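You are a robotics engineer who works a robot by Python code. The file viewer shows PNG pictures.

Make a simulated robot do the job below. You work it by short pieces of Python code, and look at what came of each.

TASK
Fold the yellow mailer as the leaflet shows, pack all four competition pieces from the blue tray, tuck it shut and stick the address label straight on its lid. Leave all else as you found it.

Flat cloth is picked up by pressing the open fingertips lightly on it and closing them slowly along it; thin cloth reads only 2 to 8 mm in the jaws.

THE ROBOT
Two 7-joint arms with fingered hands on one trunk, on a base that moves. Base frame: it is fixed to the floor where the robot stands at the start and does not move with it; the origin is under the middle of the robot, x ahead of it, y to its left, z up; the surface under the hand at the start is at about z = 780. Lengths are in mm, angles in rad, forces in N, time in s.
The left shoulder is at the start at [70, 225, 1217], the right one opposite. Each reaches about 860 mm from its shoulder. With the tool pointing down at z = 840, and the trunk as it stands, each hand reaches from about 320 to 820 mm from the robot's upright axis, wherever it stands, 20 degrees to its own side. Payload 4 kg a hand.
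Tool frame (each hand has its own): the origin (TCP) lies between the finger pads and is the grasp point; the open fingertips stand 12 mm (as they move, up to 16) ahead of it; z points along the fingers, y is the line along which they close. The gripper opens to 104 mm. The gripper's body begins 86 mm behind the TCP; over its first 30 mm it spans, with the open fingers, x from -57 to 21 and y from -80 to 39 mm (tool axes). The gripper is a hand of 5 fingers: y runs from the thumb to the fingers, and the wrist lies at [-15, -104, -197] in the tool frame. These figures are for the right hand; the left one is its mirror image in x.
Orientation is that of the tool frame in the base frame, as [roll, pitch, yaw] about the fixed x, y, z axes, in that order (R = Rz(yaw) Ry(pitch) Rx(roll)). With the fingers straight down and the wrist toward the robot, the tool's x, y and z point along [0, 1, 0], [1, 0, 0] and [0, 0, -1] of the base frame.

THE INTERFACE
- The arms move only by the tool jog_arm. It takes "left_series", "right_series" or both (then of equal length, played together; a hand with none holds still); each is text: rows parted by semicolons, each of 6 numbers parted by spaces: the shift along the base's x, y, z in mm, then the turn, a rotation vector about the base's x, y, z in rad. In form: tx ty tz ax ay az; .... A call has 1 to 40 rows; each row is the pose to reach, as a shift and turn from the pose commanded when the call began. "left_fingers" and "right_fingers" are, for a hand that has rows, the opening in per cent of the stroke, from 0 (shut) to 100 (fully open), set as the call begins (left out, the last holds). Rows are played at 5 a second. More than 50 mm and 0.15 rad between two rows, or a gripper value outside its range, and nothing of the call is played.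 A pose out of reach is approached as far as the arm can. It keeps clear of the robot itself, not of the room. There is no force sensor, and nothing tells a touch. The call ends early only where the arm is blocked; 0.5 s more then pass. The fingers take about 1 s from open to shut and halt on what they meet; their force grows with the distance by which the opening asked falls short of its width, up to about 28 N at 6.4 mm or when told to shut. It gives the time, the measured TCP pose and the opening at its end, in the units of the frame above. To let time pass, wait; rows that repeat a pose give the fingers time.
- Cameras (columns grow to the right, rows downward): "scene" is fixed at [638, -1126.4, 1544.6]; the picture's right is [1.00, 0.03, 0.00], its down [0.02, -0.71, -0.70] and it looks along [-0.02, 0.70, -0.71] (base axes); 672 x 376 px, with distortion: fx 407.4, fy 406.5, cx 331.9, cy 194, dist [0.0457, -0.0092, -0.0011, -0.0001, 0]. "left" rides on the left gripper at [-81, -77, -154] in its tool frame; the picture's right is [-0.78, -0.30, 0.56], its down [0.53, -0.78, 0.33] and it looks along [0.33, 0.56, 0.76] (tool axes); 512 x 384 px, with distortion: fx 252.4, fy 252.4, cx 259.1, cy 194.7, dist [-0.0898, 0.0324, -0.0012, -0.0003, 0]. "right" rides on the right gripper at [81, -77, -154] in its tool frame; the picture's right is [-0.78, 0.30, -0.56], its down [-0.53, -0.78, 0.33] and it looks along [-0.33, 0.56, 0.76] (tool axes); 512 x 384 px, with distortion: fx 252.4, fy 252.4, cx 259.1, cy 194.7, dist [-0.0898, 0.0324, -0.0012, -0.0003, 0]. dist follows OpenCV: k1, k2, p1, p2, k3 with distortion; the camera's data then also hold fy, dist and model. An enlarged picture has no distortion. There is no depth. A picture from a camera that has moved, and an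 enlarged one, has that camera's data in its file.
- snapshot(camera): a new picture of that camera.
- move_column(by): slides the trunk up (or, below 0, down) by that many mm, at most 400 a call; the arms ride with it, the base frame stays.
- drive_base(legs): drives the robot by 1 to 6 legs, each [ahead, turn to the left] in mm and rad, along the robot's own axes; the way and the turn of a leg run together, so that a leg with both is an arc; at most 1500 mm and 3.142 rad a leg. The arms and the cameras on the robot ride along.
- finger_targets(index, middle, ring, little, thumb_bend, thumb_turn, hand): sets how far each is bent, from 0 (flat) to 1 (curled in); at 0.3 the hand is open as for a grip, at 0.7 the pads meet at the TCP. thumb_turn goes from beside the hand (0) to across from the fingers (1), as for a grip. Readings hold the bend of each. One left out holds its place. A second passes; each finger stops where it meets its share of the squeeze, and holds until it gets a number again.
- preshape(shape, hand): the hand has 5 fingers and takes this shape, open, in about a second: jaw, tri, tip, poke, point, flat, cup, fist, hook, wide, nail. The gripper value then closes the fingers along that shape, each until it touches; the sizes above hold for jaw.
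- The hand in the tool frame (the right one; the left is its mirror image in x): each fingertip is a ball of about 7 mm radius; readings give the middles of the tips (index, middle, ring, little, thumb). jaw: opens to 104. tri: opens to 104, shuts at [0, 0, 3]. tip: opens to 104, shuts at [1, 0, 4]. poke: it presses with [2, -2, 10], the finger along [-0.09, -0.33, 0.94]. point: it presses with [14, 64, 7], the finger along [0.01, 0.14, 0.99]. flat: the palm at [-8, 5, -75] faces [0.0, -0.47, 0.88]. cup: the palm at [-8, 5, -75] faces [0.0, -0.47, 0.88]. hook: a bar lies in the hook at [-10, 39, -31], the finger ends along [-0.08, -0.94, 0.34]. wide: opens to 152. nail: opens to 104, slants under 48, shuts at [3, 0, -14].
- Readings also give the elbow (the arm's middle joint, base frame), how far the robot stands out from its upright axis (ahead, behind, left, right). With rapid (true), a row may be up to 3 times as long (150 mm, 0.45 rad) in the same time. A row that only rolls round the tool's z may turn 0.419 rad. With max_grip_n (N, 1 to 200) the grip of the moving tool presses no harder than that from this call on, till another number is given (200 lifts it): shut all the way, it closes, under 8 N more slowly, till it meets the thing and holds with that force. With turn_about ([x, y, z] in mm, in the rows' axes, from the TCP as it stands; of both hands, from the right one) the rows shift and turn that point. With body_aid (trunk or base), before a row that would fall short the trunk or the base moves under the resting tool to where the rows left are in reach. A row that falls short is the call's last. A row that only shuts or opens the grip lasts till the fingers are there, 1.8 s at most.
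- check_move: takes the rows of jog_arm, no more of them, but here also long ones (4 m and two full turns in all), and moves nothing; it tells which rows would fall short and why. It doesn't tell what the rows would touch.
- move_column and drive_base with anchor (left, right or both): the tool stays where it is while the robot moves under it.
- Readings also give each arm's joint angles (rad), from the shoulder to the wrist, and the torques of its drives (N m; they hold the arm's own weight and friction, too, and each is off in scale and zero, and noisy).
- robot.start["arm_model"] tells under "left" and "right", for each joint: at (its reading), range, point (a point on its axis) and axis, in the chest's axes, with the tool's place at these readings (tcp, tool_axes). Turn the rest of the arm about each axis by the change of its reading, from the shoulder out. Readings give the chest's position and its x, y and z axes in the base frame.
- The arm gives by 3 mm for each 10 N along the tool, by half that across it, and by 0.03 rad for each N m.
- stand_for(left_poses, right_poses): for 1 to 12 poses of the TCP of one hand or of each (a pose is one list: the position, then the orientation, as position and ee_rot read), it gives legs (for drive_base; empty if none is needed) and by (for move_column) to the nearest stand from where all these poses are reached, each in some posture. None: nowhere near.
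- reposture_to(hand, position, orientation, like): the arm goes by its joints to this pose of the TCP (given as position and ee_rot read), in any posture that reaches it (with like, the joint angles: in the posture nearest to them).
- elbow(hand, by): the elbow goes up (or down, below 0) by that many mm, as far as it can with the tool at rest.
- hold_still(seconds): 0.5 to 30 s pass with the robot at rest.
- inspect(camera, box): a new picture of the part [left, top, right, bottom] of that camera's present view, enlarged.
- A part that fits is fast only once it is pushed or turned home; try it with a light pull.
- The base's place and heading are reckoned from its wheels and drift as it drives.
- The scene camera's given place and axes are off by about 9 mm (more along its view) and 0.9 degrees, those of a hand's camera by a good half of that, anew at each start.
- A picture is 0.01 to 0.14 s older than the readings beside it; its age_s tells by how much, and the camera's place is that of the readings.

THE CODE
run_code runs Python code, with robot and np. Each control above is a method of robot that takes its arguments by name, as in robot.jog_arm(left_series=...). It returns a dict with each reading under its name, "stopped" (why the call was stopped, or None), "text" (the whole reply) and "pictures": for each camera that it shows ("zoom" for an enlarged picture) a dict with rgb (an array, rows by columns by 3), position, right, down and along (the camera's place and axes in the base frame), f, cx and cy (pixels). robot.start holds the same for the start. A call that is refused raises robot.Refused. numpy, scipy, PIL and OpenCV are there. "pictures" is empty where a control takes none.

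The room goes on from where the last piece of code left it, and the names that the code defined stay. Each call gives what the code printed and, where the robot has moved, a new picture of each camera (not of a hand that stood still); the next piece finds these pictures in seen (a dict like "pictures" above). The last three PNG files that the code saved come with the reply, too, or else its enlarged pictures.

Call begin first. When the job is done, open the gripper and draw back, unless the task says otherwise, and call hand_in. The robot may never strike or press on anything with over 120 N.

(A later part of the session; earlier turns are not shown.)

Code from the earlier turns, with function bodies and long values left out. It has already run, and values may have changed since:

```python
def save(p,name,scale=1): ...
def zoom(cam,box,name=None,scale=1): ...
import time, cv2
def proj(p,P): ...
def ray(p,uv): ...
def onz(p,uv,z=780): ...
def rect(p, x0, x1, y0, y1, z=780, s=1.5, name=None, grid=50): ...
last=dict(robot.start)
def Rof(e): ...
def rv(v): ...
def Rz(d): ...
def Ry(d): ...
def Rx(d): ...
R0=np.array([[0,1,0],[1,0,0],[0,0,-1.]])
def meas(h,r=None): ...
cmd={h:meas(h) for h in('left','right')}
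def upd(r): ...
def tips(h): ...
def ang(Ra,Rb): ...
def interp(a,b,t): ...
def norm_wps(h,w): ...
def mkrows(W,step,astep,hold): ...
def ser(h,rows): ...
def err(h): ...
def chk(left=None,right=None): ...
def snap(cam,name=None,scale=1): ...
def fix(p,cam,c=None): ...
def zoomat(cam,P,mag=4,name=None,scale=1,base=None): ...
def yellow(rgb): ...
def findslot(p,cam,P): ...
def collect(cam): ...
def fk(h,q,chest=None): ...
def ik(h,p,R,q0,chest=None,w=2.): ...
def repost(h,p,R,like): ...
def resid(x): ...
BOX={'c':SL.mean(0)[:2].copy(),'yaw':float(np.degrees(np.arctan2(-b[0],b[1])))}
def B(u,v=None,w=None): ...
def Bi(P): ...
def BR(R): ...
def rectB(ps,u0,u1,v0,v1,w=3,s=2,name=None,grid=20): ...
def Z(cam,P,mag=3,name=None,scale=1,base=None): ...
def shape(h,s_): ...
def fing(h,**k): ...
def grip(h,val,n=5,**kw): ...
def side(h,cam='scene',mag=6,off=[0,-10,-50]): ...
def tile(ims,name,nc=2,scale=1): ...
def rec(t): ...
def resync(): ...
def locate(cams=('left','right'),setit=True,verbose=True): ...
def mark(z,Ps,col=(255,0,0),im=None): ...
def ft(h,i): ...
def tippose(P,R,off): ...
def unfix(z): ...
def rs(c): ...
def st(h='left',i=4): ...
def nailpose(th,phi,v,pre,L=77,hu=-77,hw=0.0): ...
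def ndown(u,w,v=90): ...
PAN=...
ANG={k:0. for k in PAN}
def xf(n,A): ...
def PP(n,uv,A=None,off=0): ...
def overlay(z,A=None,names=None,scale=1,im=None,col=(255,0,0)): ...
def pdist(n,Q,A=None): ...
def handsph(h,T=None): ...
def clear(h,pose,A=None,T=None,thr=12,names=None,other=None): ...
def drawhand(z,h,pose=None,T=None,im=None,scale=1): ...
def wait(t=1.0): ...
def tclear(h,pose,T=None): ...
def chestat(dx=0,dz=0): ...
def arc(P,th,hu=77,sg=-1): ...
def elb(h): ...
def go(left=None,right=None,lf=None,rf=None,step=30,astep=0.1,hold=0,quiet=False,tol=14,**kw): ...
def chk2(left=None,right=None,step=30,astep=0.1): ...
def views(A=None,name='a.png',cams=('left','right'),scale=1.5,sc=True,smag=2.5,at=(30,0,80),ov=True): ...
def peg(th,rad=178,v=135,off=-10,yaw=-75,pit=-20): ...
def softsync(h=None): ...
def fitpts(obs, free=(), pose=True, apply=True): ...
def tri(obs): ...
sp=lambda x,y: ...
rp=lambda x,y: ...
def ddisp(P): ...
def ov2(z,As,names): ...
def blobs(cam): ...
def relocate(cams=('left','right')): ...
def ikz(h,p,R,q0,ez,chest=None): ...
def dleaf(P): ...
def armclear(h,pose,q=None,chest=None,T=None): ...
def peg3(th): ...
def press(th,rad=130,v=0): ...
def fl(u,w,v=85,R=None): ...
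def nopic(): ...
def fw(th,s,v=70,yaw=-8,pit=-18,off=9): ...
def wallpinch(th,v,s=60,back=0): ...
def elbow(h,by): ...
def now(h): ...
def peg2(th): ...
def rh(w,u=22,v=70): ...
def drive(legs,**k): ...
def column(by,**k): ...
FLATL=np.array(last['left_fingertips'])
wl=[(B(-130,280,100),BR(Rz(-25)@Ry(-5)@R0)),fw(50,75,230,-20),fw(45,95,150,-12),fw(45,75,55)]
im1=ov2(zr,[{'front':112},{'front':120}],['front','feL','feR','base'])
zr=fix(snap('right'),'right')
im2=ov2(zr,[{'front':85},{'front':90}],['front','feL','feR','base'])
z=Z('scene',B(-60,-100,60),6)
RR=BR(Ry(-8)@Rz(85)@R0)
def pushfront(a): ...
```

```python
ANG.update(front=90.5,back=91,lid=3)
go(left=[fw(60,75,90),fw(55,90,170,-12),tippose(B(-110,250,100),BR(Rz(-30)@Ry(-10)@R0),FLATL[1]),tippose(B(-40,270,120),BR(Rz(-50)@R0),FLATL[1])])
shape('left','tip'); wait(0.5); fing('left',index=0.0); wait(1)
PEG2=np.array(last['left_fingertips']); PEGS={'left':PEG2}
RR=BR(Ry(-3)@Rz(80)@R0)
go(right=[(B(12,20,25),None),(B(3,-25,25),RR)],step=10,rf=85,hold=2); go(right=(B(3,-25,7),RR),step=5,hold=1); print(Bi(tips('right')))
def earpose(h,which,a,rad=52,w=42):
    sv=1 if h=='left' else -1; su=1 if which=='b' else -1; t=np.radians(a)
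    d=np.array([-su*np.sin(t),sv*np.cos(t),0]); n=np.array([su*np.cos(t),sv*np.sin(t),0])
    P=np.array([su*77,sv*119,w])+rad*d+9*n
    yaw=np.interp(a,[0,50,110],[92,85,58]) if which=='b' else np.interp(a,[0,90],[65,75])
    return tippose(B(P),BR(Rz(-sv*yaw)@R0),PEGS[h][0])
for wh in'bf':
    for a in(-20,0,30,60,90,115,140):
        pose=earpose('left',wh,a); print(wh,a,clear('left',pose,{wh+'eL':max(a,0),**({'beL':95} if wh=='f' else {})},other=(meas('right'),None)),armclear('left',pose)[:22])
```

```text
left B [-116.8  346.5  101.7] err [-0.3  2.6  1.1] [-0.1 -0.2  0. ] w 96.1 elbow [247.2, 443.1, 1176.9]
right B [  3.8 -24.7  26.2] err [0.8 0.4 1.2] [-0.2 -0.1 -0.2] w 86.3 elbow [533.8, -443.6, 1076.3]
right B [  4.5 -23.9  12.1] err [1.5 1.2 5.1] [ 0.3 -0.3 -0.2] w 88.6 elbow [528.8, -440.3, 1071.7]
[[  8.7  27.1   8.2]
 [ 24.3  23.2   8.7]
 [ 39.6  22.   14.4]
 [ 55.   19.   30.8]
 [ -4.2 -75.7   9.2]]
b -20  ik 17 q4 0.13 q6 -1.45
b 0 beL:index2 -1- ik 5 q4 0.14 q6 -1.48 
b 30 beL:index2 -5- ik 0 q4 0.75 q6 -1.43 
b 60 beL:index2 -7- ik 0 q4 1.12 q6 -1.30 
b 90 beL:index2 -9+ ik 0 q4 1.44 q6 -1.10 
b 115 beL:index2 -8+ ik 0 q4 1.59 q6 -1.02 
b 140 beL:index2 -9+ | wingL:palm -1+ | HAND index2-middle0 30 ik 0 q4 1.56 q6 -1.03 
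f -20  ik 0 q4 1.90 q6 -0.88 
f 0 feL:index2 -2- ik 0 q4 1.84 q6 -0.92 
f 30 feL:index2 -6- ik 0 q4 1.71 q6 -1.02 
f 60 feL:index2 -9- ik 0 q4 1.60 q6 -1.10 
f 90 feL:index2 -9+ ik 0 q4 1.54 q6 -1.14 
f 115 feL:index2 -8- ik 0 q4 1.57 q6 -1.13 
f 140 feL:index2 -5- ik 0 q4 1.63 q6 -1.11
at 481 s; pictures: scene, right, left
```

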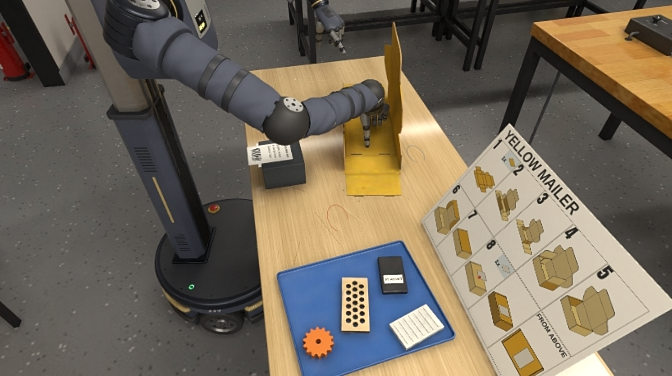

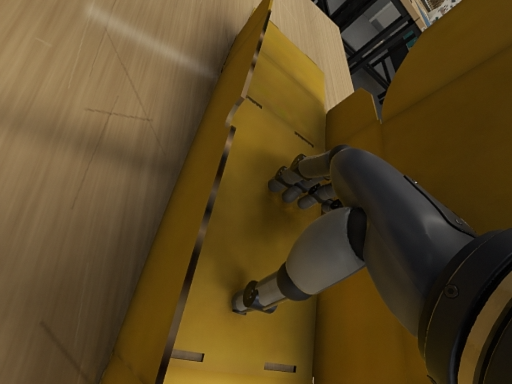

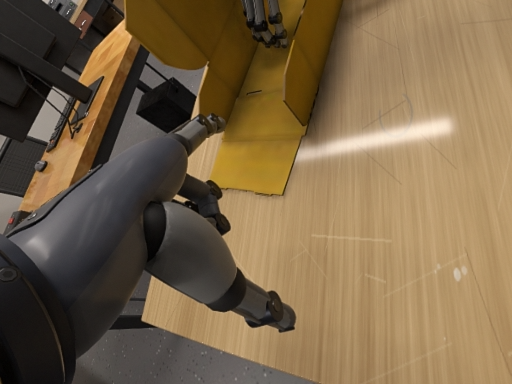

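```python
PEG2=np.array(last['left_fingertips']); PEGS={'left':PEG2}; print(PEG2[0])
def earpose(h,which,a,rad=52,w=42,dv=0):
    sv=1 if h=='left' else -1; su=1 if which=='b' else -1; t=np.radians(a)
    d=np.array([-su*np.sin(t),sv*np.cos(t),0]); n=np.array([su*np.cos(t),sv*np.sin(t),0])
    P=np.array([su*77,sv*(119+dv),w])+rad*d+9*n
    yaw=np.interp(a,[-20,20,50,110],[72,80,80,56]) if which=='b' else np.interp(a,[0,90],[65,75])
    return tippose(B(P),BR(Rz(-sv*yaw)@R0),PEGS[h][0])
seq=[earpose('left','b',-20,dv=55,w=60),earpose('left','b',-20)]+[earpose('left','b',a) for a in(-5,10,25,40,55,70,85,100,112,124,135)]
for pose,a in zip(seq,(0,0,0,10,25,40,55,70,85,100,112,124,135)): print(a,clear('left',pose,{'beL':a},other=(meas('right'),None)))
t=chk2(left=seq); print(t)
if 'every' in t:
    go(left=seq[:2]); go(left=seq[2:],step=10,hold=3)
    im1=ov2(fix(snap('right'),'right'),[{'beL':135}],['beL','back','base']); im3=ov2(fix(snap('left'),'left'),[{'beL':135}],['beL','back','base'])
    go(left=[earpose('left','b',a) for a in(120,100,80)]+[earpose('left','b',80,dv=40,w=55)],step=15,hold=2)
    im2=ov2(fix(snap('right'),'right'),[{'beL':90},{'beL':100}],['beL','back','base']); im4=ov2(fix(snap('left'),'left'),[{'beL':90},{'beL':100}],['beL','back','base'])
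    tile([im1,im2,im3,im4],'a.png')
```

```text
[-12.3  96.4 -25. ]
0 
0 table:thumb2 8
0 beL:index1 3- | table:thumb2 8
10 beL:index2 1- | table:thumb2 8
25 beL:index2 1- | table:thumb2 8
40 beL:index2 1- | table:thumb2 8
55 beL:index2 0- | table:thumb2 8
70 beL:index2 0- | inL:thumb2 10+ | table:thumb2 8
85 beL:index2 0- | inL:thumb2 4+ | table:thumb2 8
100 beL:index2 -0- | inL:thumb2 4+ | table:thumb2 8
112 beL:index2 -0- | inL:thumb2 4+ | table:thumb2 8
124 beL:index2 -0- | inL:thumb2 4+ | table:thumb2 8
135 beL:index2 -1- | inL:thumb2 4+ | table:thumb2 8
every row is in reach
left B [ 87.  262.7  15.7] err [ 1.8  2.5 -1.3] [0.2 0.1 0. ] w 143.4 elbow [466.8, 278.7, 1041.1]
left B [ -8.  176.4  17.3] err [1.8 1.1 0.3] [-0.   0.2  1.2] w 148.8 elbow [367.8, 329.5, 995.6]
left B [  2.9 272.3  31.7] err [0.2 1.4 1.7] [-0.2 -0.1 -0.1] w 143.9 elbow [374.2, 349.0, 1028.3]
at 491 s; pictures: scene, left, a.png
```

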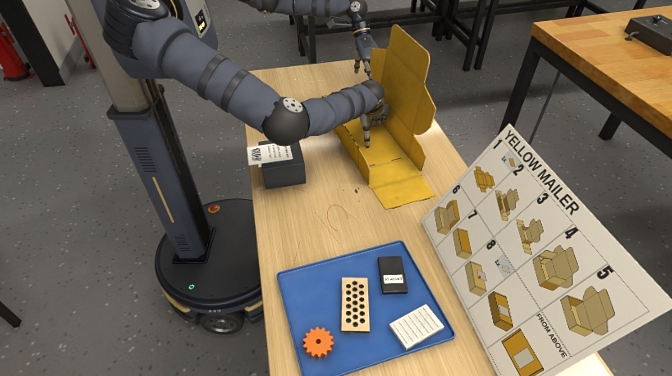

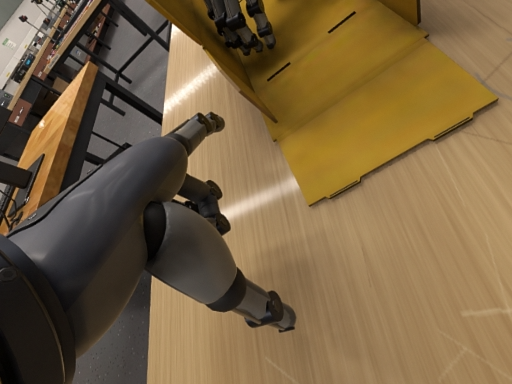

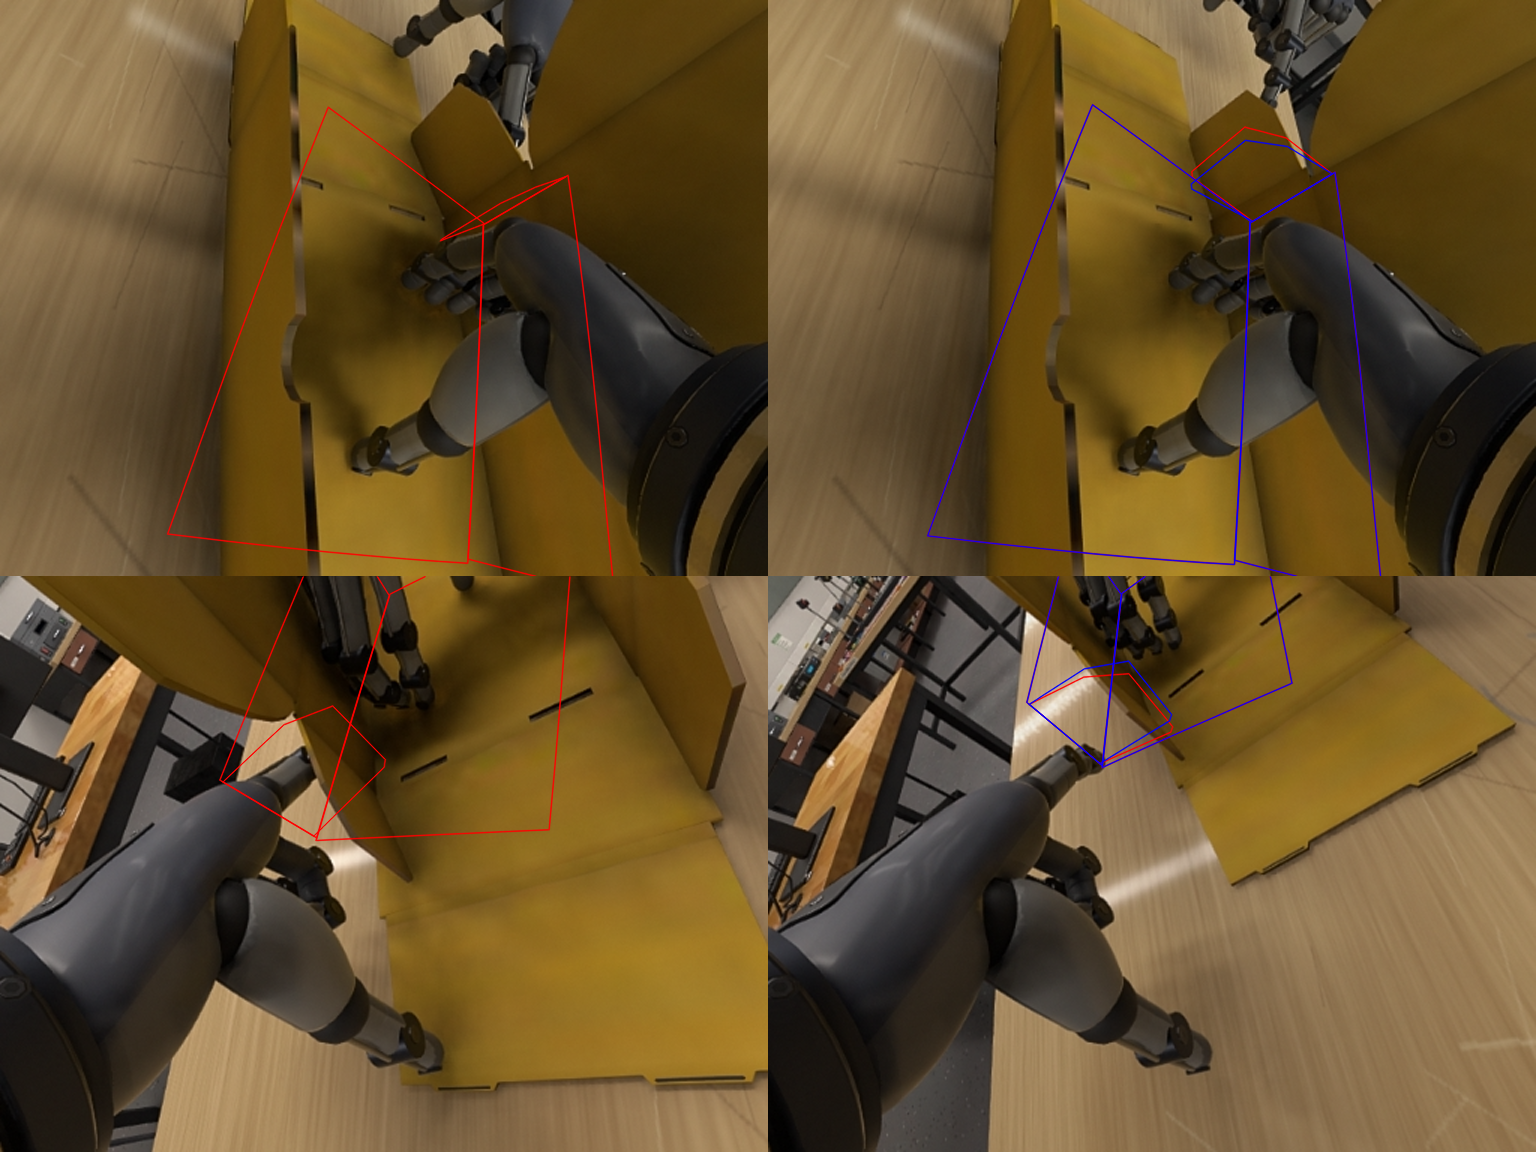

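```python
go(left=(cmd['left'][0]+[0,40,70],None))
go(right=[(cmd['right'][0]+[-8,0,20],None),(cmd['right'][0]+[-25,-10,110],BR(Rz(70)@R0)),(cmd['right'][0]+[-45,-70,165],BR(Rz(55)@R0))],step=15)
BOX['yaw']=24
go(left=(B(-70,210,170),BR(Rz(-50)@R0)),hold=2)
relocate()
views()
```

```text
left B [  2.1 311.9 100.9] err [-2.1  1.   0.9] [-0.2 -0.2 -0.1] w 142.7 elbow [370.2, 372.3, 1056.2]
right B [-45.  -94.4 172.1] err [-0.3 -1.1  0.1] [ 0.1 -0.2  0. ] w 87.4 elbow [500.8, -539.8, 1157.0]
left B [-68.8 212.2 170.3] err [0.2 2.5 0.3] [-0.1 -0.   0.1] w 142.7 elbow [303.8, 399.3, 1060.6]
coarse (np.float64(2.7872271492660547), array([ 717.3, -109.7]), np.float64(-17.91453497701833))
too few
at 499 s; pictures: scene, right, left, a.png, s_a.png
```

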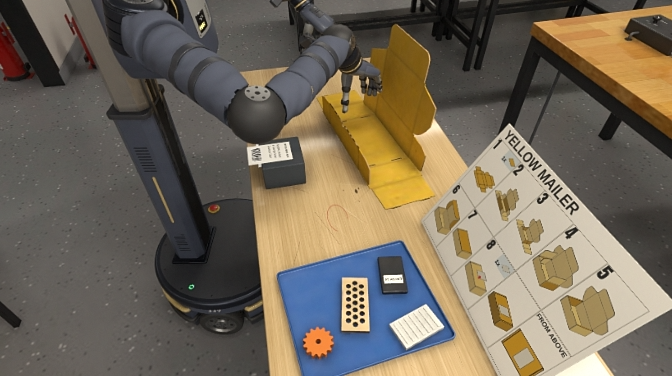

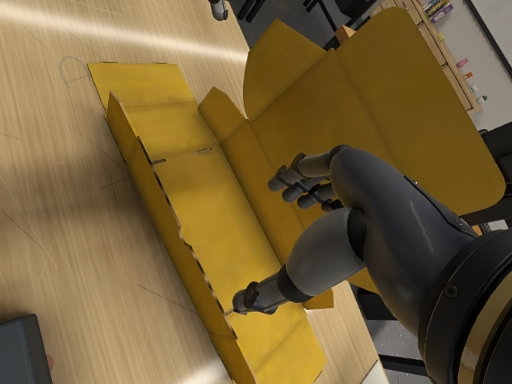

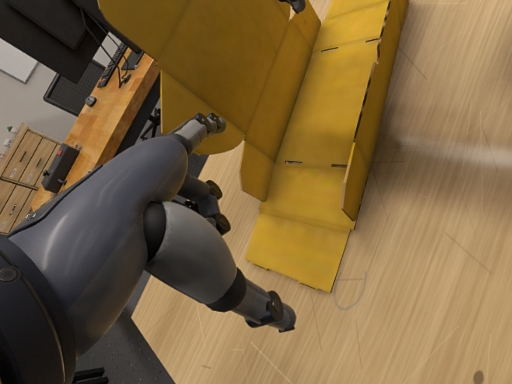

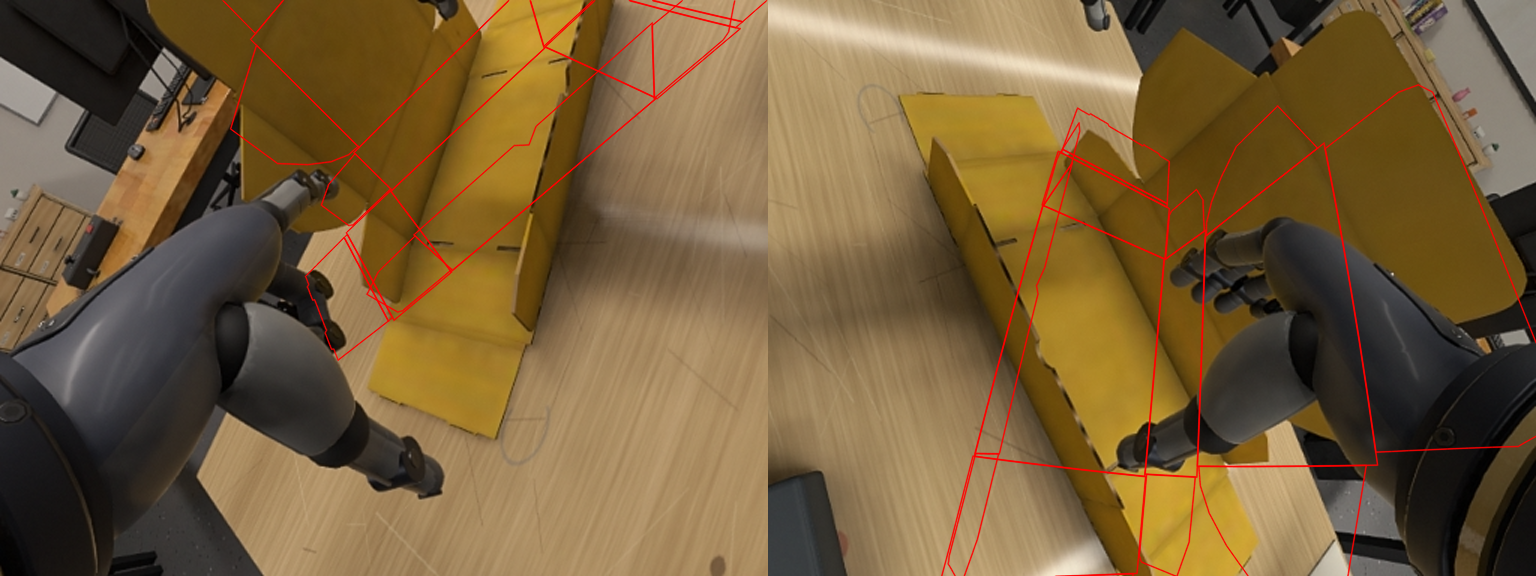

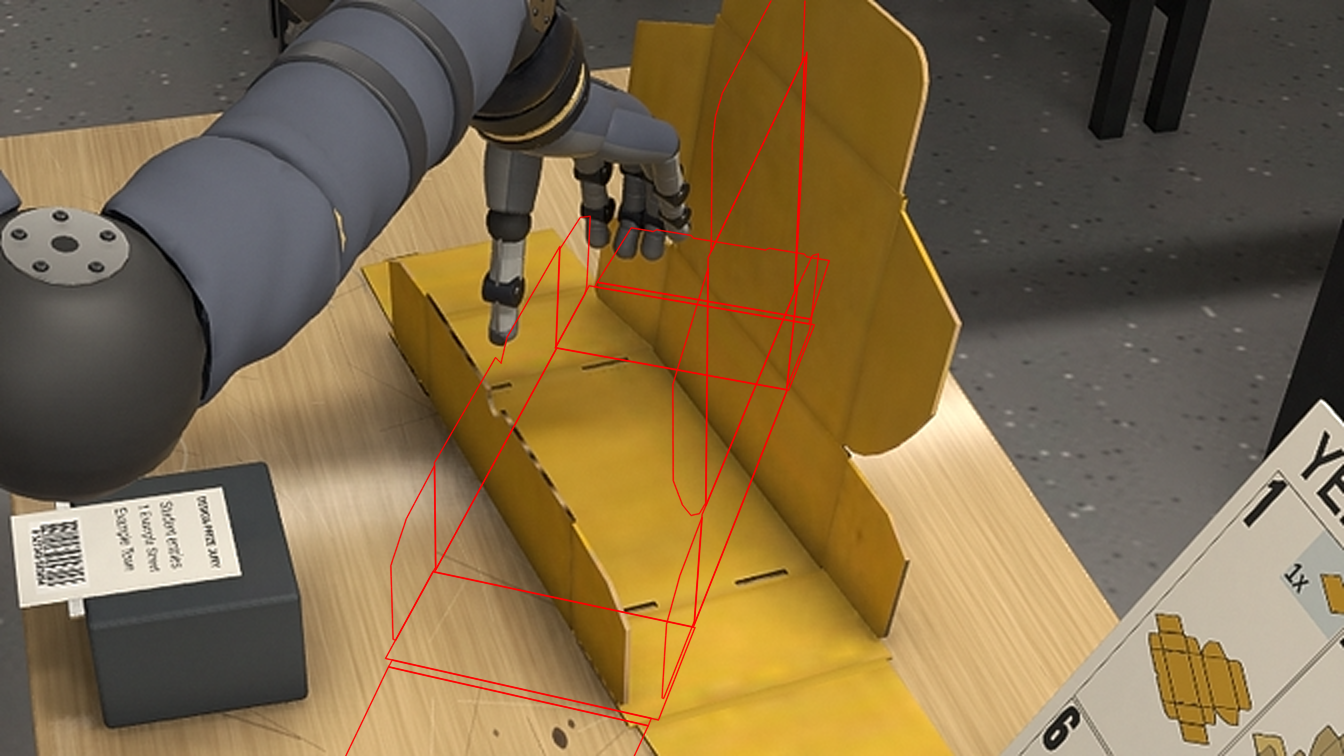

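```python
from scipy.optimize import minimize
def classify(rgb):
    hsv=cv2.cvtColor(cv2.GaussianBlur(rgb,(3,3),0.7),cv2.COLOR_RGB2HSV).astype(int); H,S_,V=hsv[...,0],hsv[...,1],hsv[...,2]
    Y=(S_>170)&(H>=17)&(H<=32)&(V>35); T=(S_<135)&(S_>25)&(H>=8)&(H<=26)&(V>105)
    return Y.astype(np.float32),T.astype(np.float32)
def render(z,A,names=None):
    H,W=z['rgb'].shape[:2]; m=np.zeros((H,W),np.uint8)
    for n in names or PAN:
        for off in(-1.2,1.2):
            P=B(PP(n,PAN[n][3],A,off))
            if 'dist' in z: P=np.concatenate([np.linspace(P[i],P[(i+1)%len(P)],4,endpoint=False) for i in range(len(P))])
            if ((P-z['position'])@z['along']).min()<15: continue
            cv2.fillPoly(m,[np.int32(np.clip(proj(z,P),-3000,3000)*16)],255,cv2.LINE_AA,4)
    return m.astype(np.float32)/255
def silfit(zs,free=(),pose=True,span=1.0,verbose=True):
    c0=BOX['c'].copy(); y0=BOX['yaw']; k=3 if pose else 0; a0=np.array([ANG[n] for n in free])
    data=[]
    for z in zs:
        Y,T=classify(z['rgb']); near=cv2.dilate((render(z,{})>0).astype(np.uint8),np.ones((int(40*span)*2+1,)*2,np.uint8)); data.append((z,Y*near,T))
    def f(x):
        if pose: BOX['c']=c0+x[:2]*3; BOX['yaw']=y0+x[2]
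        A=dict(zip(free,a0+x[k:]*3)); c=0
        for z,Y,T in data:
            m=render(z,A); c+=(m*T).sum()+((1-m)*Y).sum()
        return c
    x=np.zeros(k+len(free)); best=f(x); f0=best
    for stp in np.array([4,2,1,.5,.25,.12])*span:
        for it in range(8):
            imp=False
            for i in range(len(x)):
                for sg in(1,-1):
                    while True:
                        y=x.copy(); y[i]+=sg*stp; c=f(y)
                        if c<best-0.5: x,best,imp=y,c,True
                        else: break
            if not imp: break
    f(x); ANG.update({n:float(a) for n,a in zip(free,a0+x[k:]*3)})
    if verbose: print('silfit',BOX['c'],round(BOX['yaw'],2),{n:round(ANG[n],1) for n in free},'cost',int(f0),'->',int(best))
def allviews(cams=('left','right','scene'),smag=2.5):
    return [Z('scene',B(10,0,70),smag) if c=='scene' else fix(snap(c),c) for c in cams]
def show(zs,name='a.png',names=None):
    h=[overlay(z,names=names,scale=1.5) for z in zs if z['rgb'].shape[1]==512]; s_=[overlay(z,names=names,scale=2) for z in zs if z['rgb'].shape[1]!=512]
    if h: tile(h,name,len(h))
    if s_: tile(s_,'s_'+name,1)
BOX['c']=np.array([716.,-75]); BOX['yaw']=24
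zs=allviews(); t0=time.time()
silfit(zs); silfit(zs,['back','lid','beL','beR','feL','feR','front','wingL','wingR','flap'],span=.5); print(time.time()-t0)
show(zs)
```

```text
silfit [ 717.9 -112.5] 21.5 {} cost 31824 -> 13055
silfit [ 714.9 -112.9] 21.0 {'back': 83.5, 'lid': 2.2, 'beL': 11.2, 'beR': -0.4, 'feL': 1.5, 'feR': 1.5, 'front': 83.0, 'wingL': 10.8, 'wingR': 0.8, 'flap': -16.5} cost 12238 -> 2334
17.091294765472412
at 499 s; pictures: a.png, s_a.png
```

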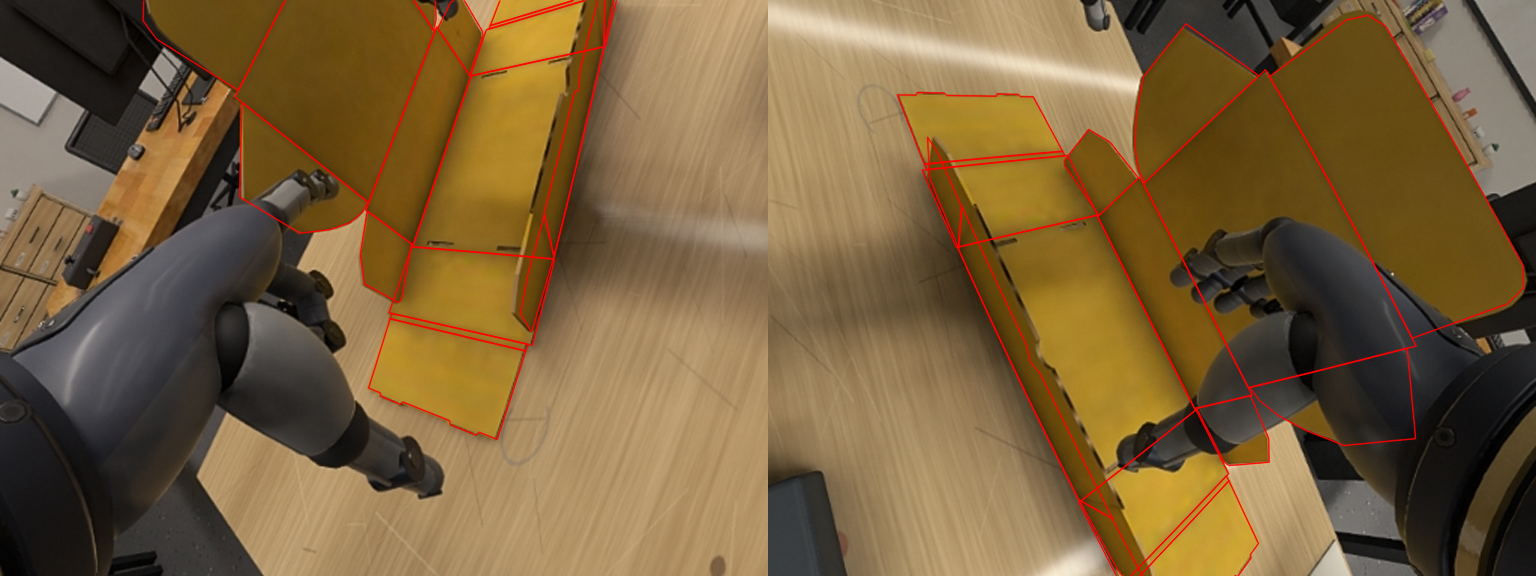

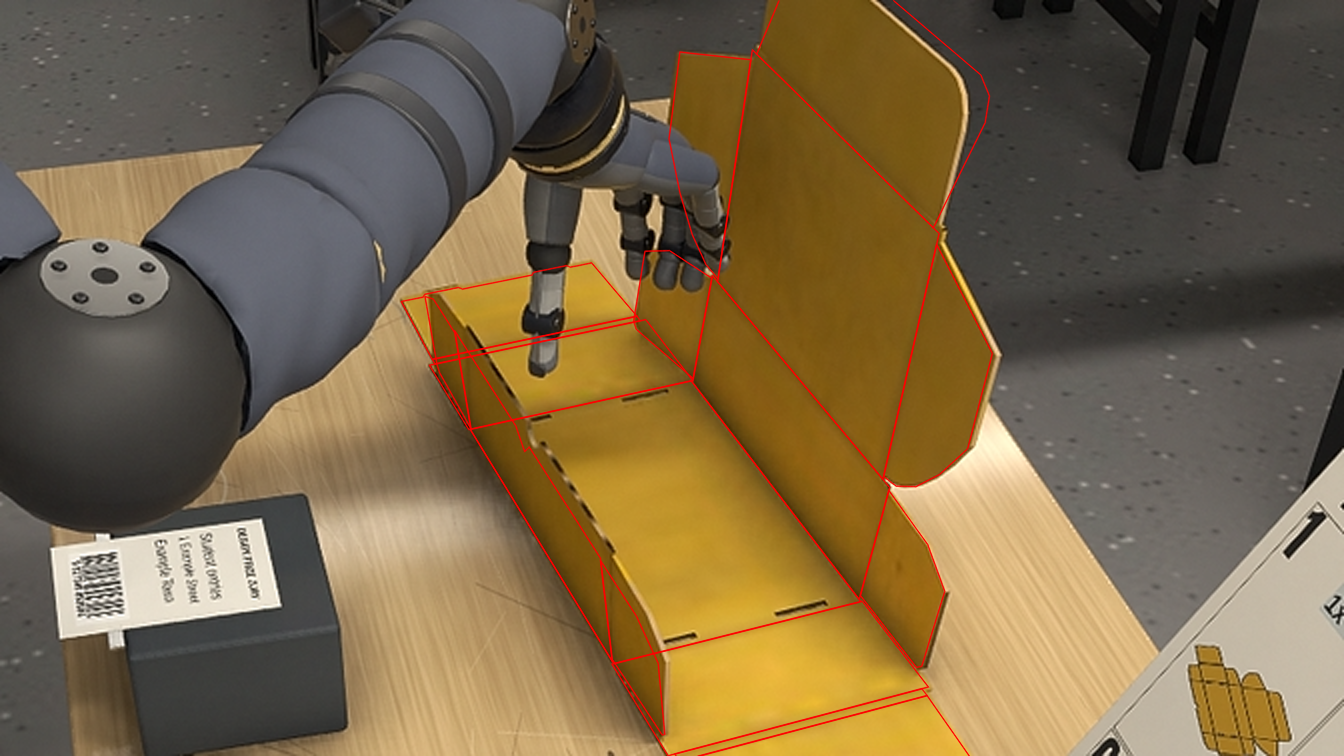

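```python
ANG.update(front=90,flap=0,feL=0,feR=0,beR=0,wingR=0)
def earpose(h,which,a,rad=55,w=20,dv=0,pit=15):
    sv=1 if h=='left' else -1; su=1 if which=='b' else -1; t=np.radians(a)
    d=np.array([-su*np.sin(t),sv*np.cos(t),0]); n=np.array([su*np.cos(t),sv*np.sin(t),0])
    P=np.array([su*(77+(2 if which=='b' else 0)),sv*(119+dv),w])+rad*d+9*n
    yaw=np.interp(a,[-20,20,50,110],[78,85,85,60]) if which=='b' else np.interp(a,[0,90],[65,75])
    return tippose(B(P),BR(Rz(-sv*yaw)@Ry(pit)@R0),PEGS[h][0])
grip('right',100,4)
RR=BR(Rz(45)@R0); hp=(B(-2,48,10),RR)
print(clear('right',hp,thr=15),armclear('right',hp),Bi(hp[0]+np.array(last['right_fingertips'])@RR.T))
for a in(-15,10,40,80): print(a,clear('left',earpose('left','b',a),{'beL':max(a,11)},other=(hp,None)))
wr=[(B(-15,30,130),RR),(B(-8,48,70),RR),(B(-4,48,20),RR)]; print([clear('right',w_,other=(meas('left'),None)) for w_ in wr])
wl=[earpose('left','b',-15,dv=70,w=80),earpose('left','b',-15,dv=40,w=25),earpose('left','b',-15)]
t=chk2(left=wl+[earpose('left','b',a) for a in(10,40,80)]); t2=chk2(right=wr); print(t,t2)
if 'every' in t and 'every' in t2:
    go(left=wl); go(right=wr,step=20,hold=1); go(right=(B(-2,48,6),RR),step=4,hold=1); print(Bi(tips('right')))
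    ims=[]
    for a in(10,25,40):
        go(left=earpose('left','b',a),step=6,hold=1); ims.append(ov2(fix(snap('left'),'left'),[{'beL':max(a,11)}],['beL','back','base','sideL']))
    ims.append(ov2(fix(snap('right'),'right'),[{'beL':40}],['beL','back','base','sideL']))
    tile(ims,'a.png')
```

```text
base:middle2 -4+ | back:little2 2+ | table:middle2 -1 ik 0 q4 1.47 q6 -0.68 elbow [ 531. -436. 1073.] disp: hand 115 fore 126 leaf 293 [[ 35.3  93.5   7.7]
 [ 47.6  82.1   5.9]
 [ 60.6  69.8   9.2]
 [ 69.1  57.7  29.1]
 [-44.4   5.7   8.1]]
-15 
10 beL:index0 -2- | sideL:index2 9+
40 beL:index1 0- | sideL:index2 9+
80 beL:index2 1- | sideL:index2 9+ | HAND index2-index2 32
['', '', 'base:middle2 6+ | back:little2 5+ | table:middle2 9']
every row is in reach every row is in reach
left B [ 94.2 272.6  21.1] err [-1.6  2.3  0.3] [-0.1 -0.1 -0.2] w 142.7 elbow [398.0, 334.3, 1027.0]
right B [-4.3 49.4 20.4] err [-0.8  1.2  0.4] [-0.2  0.1 -0.1] w 100.7 elbow [527.4, -441.6, 1074.4]
right B [-1.2 49.1 12.5] err [0.4 1.3 6.5] [ 0.9 -0.7 -0.1] w 100.6 elbow [525.1, -437.0, 1072.4]
[[ 36.2  94.5  11.3]
 [ 46.3  82.1   9.8]
 [ 61.4  70.8  13. ]
 [ 69.6  58.4  32.9]
 [-43.6   6.9   9.4]]
left B [ 78.3 276.4  21. ] err [-1.   1.   0.2] [0.1 0.1 0.1] w 142.7 elbow [392.0, 341.2, 1028.0]
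left B [ 68.9 273.1  20.6] err [ 1.2  0.7 -0.2] [ 0.1 -0.1  0.1] w 140.3 elbow [387.6, 339.9, 1025.1]
left B [ 54.1 268.   19.5] err [-0.3  0.7 -1.3] [ 0.  -0.1  0. ] w 147.3 elbow [383.0, 344.1, 1027.2]
at 514 s; pictures: scene, right, left, a.png
```

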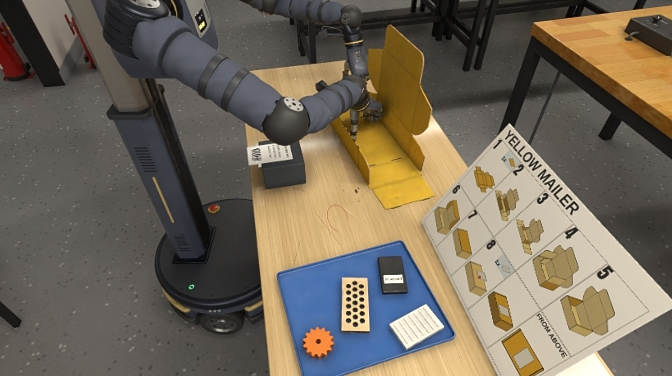

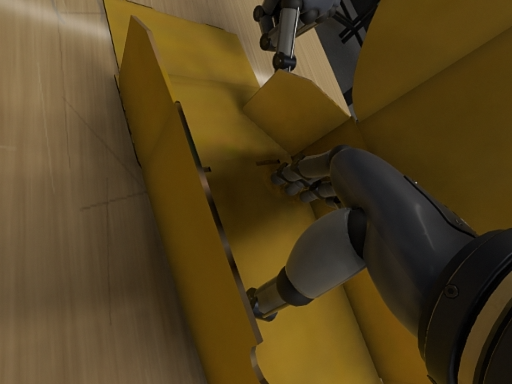

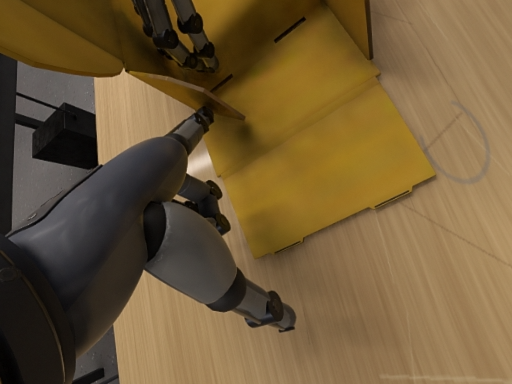

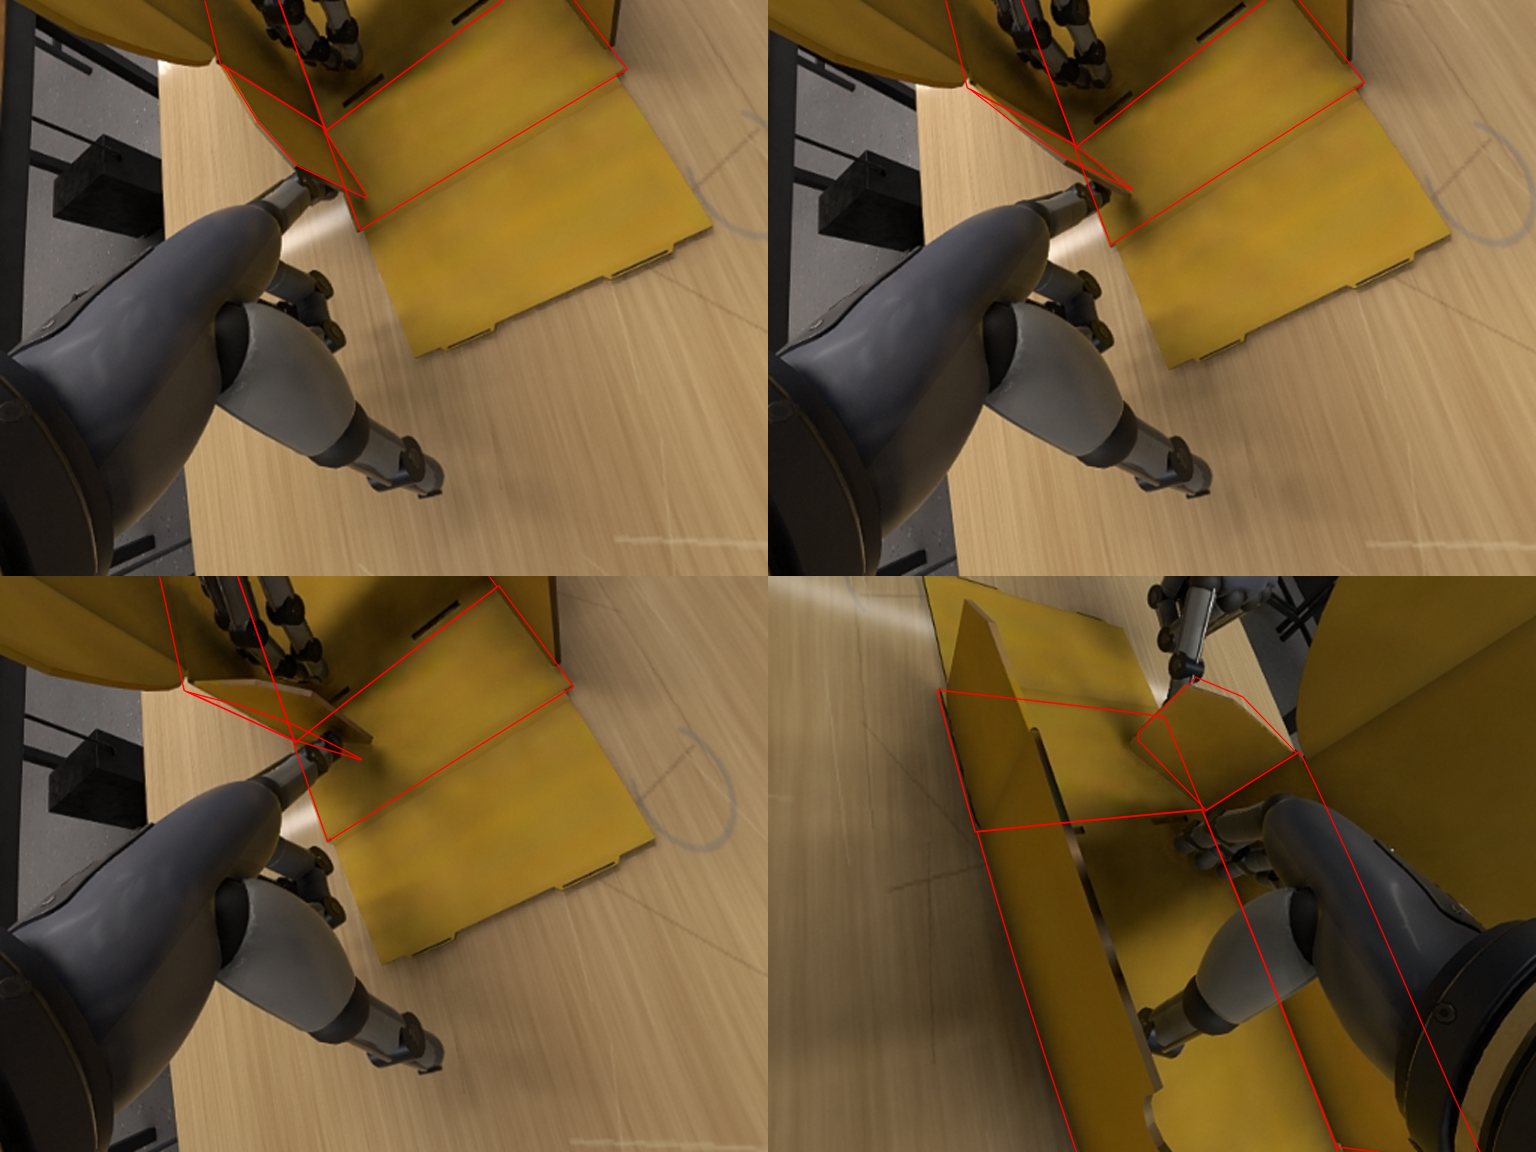

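```python
go(left=[earpose('left','b',a) for a in(52,64,76,84)],step=8,hold=1)
go(left=[earpose('left','b',a) for a in(65,45,35)],step=12)
go(right=[(B(-3,48,22),RR),(B(-3,-2,22),RR)],step=15); go(right=(B(-2,-2,6),RR),step=5,hold=1); print(Bi(tips('right')))
for a in(110,125,135): print(a,clear('left',earpose('left','b',a),{'beL':a+4},other=(meas('right'),None)),'##',clear('right',meas('right'),{'beL':a+6},names=['beL'],thr=30))
go(left=[earpose('left','b',a) for a in(50,65,80,92,104,114,124,132)],step=8,hold=3)
im1=ov2(fix(snap('left'),'left'),[{'beL':130},{'beL':140}],['beL','back','base','sideL'])
go(left=[earpose('left','b',a) for a in(118,100,80)]+[earpose('left','b',75,dv=30,w=30)],step=12,hold=2)
im2=ov2(fix(snap('left'),'left'),[{'beL':90},{'beL':100}],['beL','back','base','sideL'])
tile([im1,im2],'a.png')
```

```text
left B [  5.  233.3  21.2] err [0.3 1.7 0.4] [-0.1 -0.3 -0.2] w 138.2 elbow [362.8, 337.7, 1008.1]
left B [ 60.7 270.7  18.7] err [ 1.7  2.  -2.1] [-0.2 -0.3  0.2] w 145.4 elbow [380.6, 343.5, 1026.5]
right B [-3.8 -3.2 22.9] err [-0.3 -1.4  0.9] [ 0.  -0.2 -0.2] w 101.4 elbow [522.9, -468.8, 1085.4]
right B [-0.7 -1.3 12.4] err [1.  1.2 6.4] [ 0.9 -1.  -0.3] w 100.2 elbow [520.4, -467.2, 1076.2]
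[[ 36.8  44.   11.3]
 [ 48.7  31.8   9.6]
 [ 62.   20.3  13.1]
 [ 68.7   7.   31.6]
 [-42.2 -43.1   8.8]]
110 base:index2 9+ | beL:index2 4- ## table:thumb2 2
125 base:index2 9+ | beL:index2 3- | HAND index2-index2 38 ## beL:index2 22+ | table:thumb2 2
135 base:index2 9+ | beL:index2 3- | wingL:palm 9+ | HAND index2-index2 29 ## beL:index2 11+ | table:thumb2 2
left B [ -6.9 180.9  20.6] err [ 0.2 -0.3 -0.2] [-0.  -0.2 -0.4] w 143.9 elbow [383.2, 303.4, 984.9]
left B [ 13.1 272.8  31.6] err [-1.   1.3  0.8] [-0.2 -0.1  0.1] w 142.3 elbow [348.1, 358.9, 1025.9]
at 532 s; pictures: scene, right, left, a.png
```

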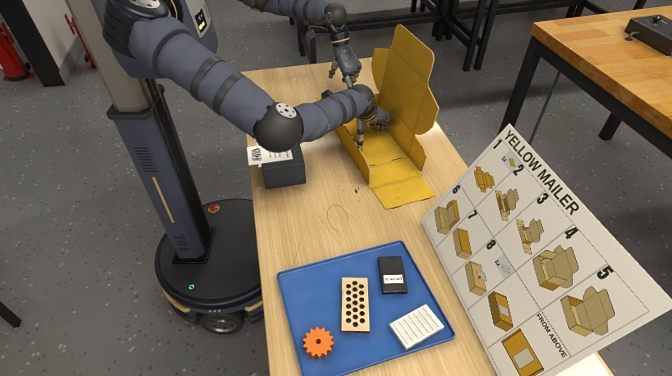

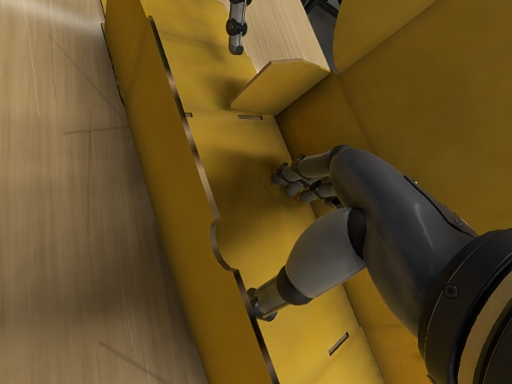

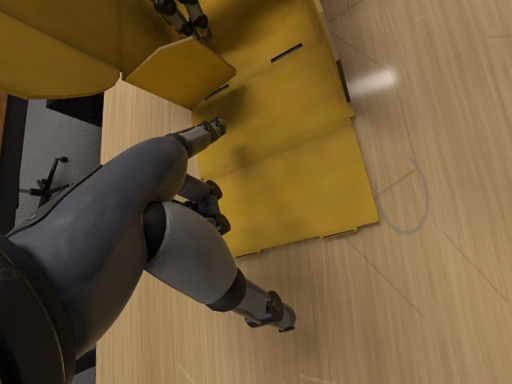

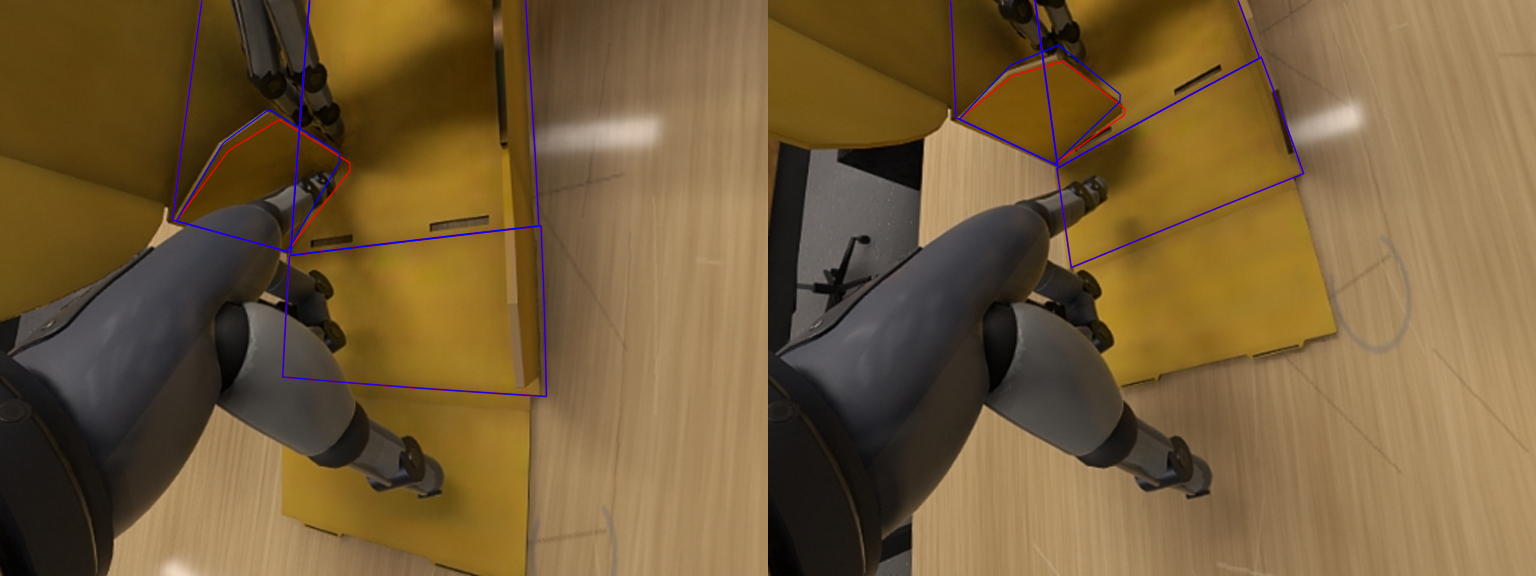

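```python
ANG.update(beL=93)
RR=BR(Ry(-8)@Rz(85)@R0); hp=(B(-50,36,10),RR)
print(clear('right',hp,thr=15),armclear('right',hp),Bi(hp[0]+np.array(last['right_fingertips'])@RR.T))
wl=[earpose('left','b',75,dv=95,w=100),earpose('left','f',-15,dv=70,w=100),earpose('left','f',-15,dv=30,w=30),earpose('left','f',-15)]
print([clear('left',w_) for w_ in wl])
for a in(0,40,84): print(a,clear('left',earpose('left','f',a),{'feL':a},other=(hp,None)))
wr=[(B(-5,-2,25),None),(B(-25,5,28),BR(Rz(70)@R0)),(B(-42,36,25),RR),(B(-50,36,20),RR)]
t=chk2(left=wl+[earpose('left','f',a) for a in(10,40,80,130)]); t2=chk2(right=wr); print(t,t2)
if 'every' in t and 'every' in t2:
    go(left=wl); go(right=wr,step=15,hold=1); go(right=(B(-50,36,6),RR),step=4,hold=1); print(Bi(tips('right')))
    ims=[]
    for a in(5,22,40):
        go(left=earpose('left','f',a),step=6,hold=1); ims.append(ov2(fix(snap('left'),'left'),[{'feL':a}],['feL','front','base','sideL']))
    ims.append(ov2(fix(snap('right'),'right'),[{'feL':40}],['feL','front','base','sideL']))
    tile(ims,'a.png')
```

```text
base:index2 -2+ | front:thumb0 -1+ | table:index2 1 ik 0 q4 1.49 q6 -0.84 elbow [ 514. -460. 1062.] disp: hand 71 fore 119 leaf 275 [[-50.4  94.8   7.6]
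 [-33.2  94.    9. ]
 [-16.3  93.   13.9]
 [ -5.2  87.5  34.2]
 [-55.  -24.5   8.4]]
['', '', '', '']
0 feL:index1 -1- | sideL:index2 10+
40 feL:index2 -0- | sideL:index2 9+
84 feL:index2 0- | sideL:index2 9+ | HAND index2-middle1 21
every row is in reach every row is in reach
left B [-130.6  265.    20.8] err [ 0.3 -0.2 -0. ] [-0.2 -0.3  0. ] w 143.3 elbow [279.5, 377.8, 1022.4]
right B [-48.  36.  21.] err [1.9 0.7 1. ] [-0.1  0.1  0.1] w 94.9 elbow [521.5, -459.3, 1078.0]
right B [-49.9  36.   10.2] err [ 0.1 -0.   4.2] [0.6 0.2 0. ] w 93.8 elbow [519.0, -457.5, 1073.1]
[[-50.3  94.8   8.4]
 [-34.   94.1   8.8]
 [-16.3  92.9  14.7]
 [ -5.1  87.3  34.9]
 [-54.9 -24.5   8. ]]
left B [-111.6  270.3   20.4] err [-0.4 -0.1 -0.4] [-0.1 -0.3 -0.1] w 148.7 elbow [286.8, 383.7, 1030.5]
left B [-91.6 271.1  20. ] err [-0.4  1.  -0.8] [ 0.   0.1 -0.1] w 150.5 elbow [300.9, 380.0, 1026.1]
left B [-72.1 266.7  20.2] err [-0.9  2.1 -0.6] [-0.1 -0.2 -0.1] w 149.5 elbow [309.6, 376.3, 1023.8]
at 548 s; pictures: scene, right, left, a.png
```

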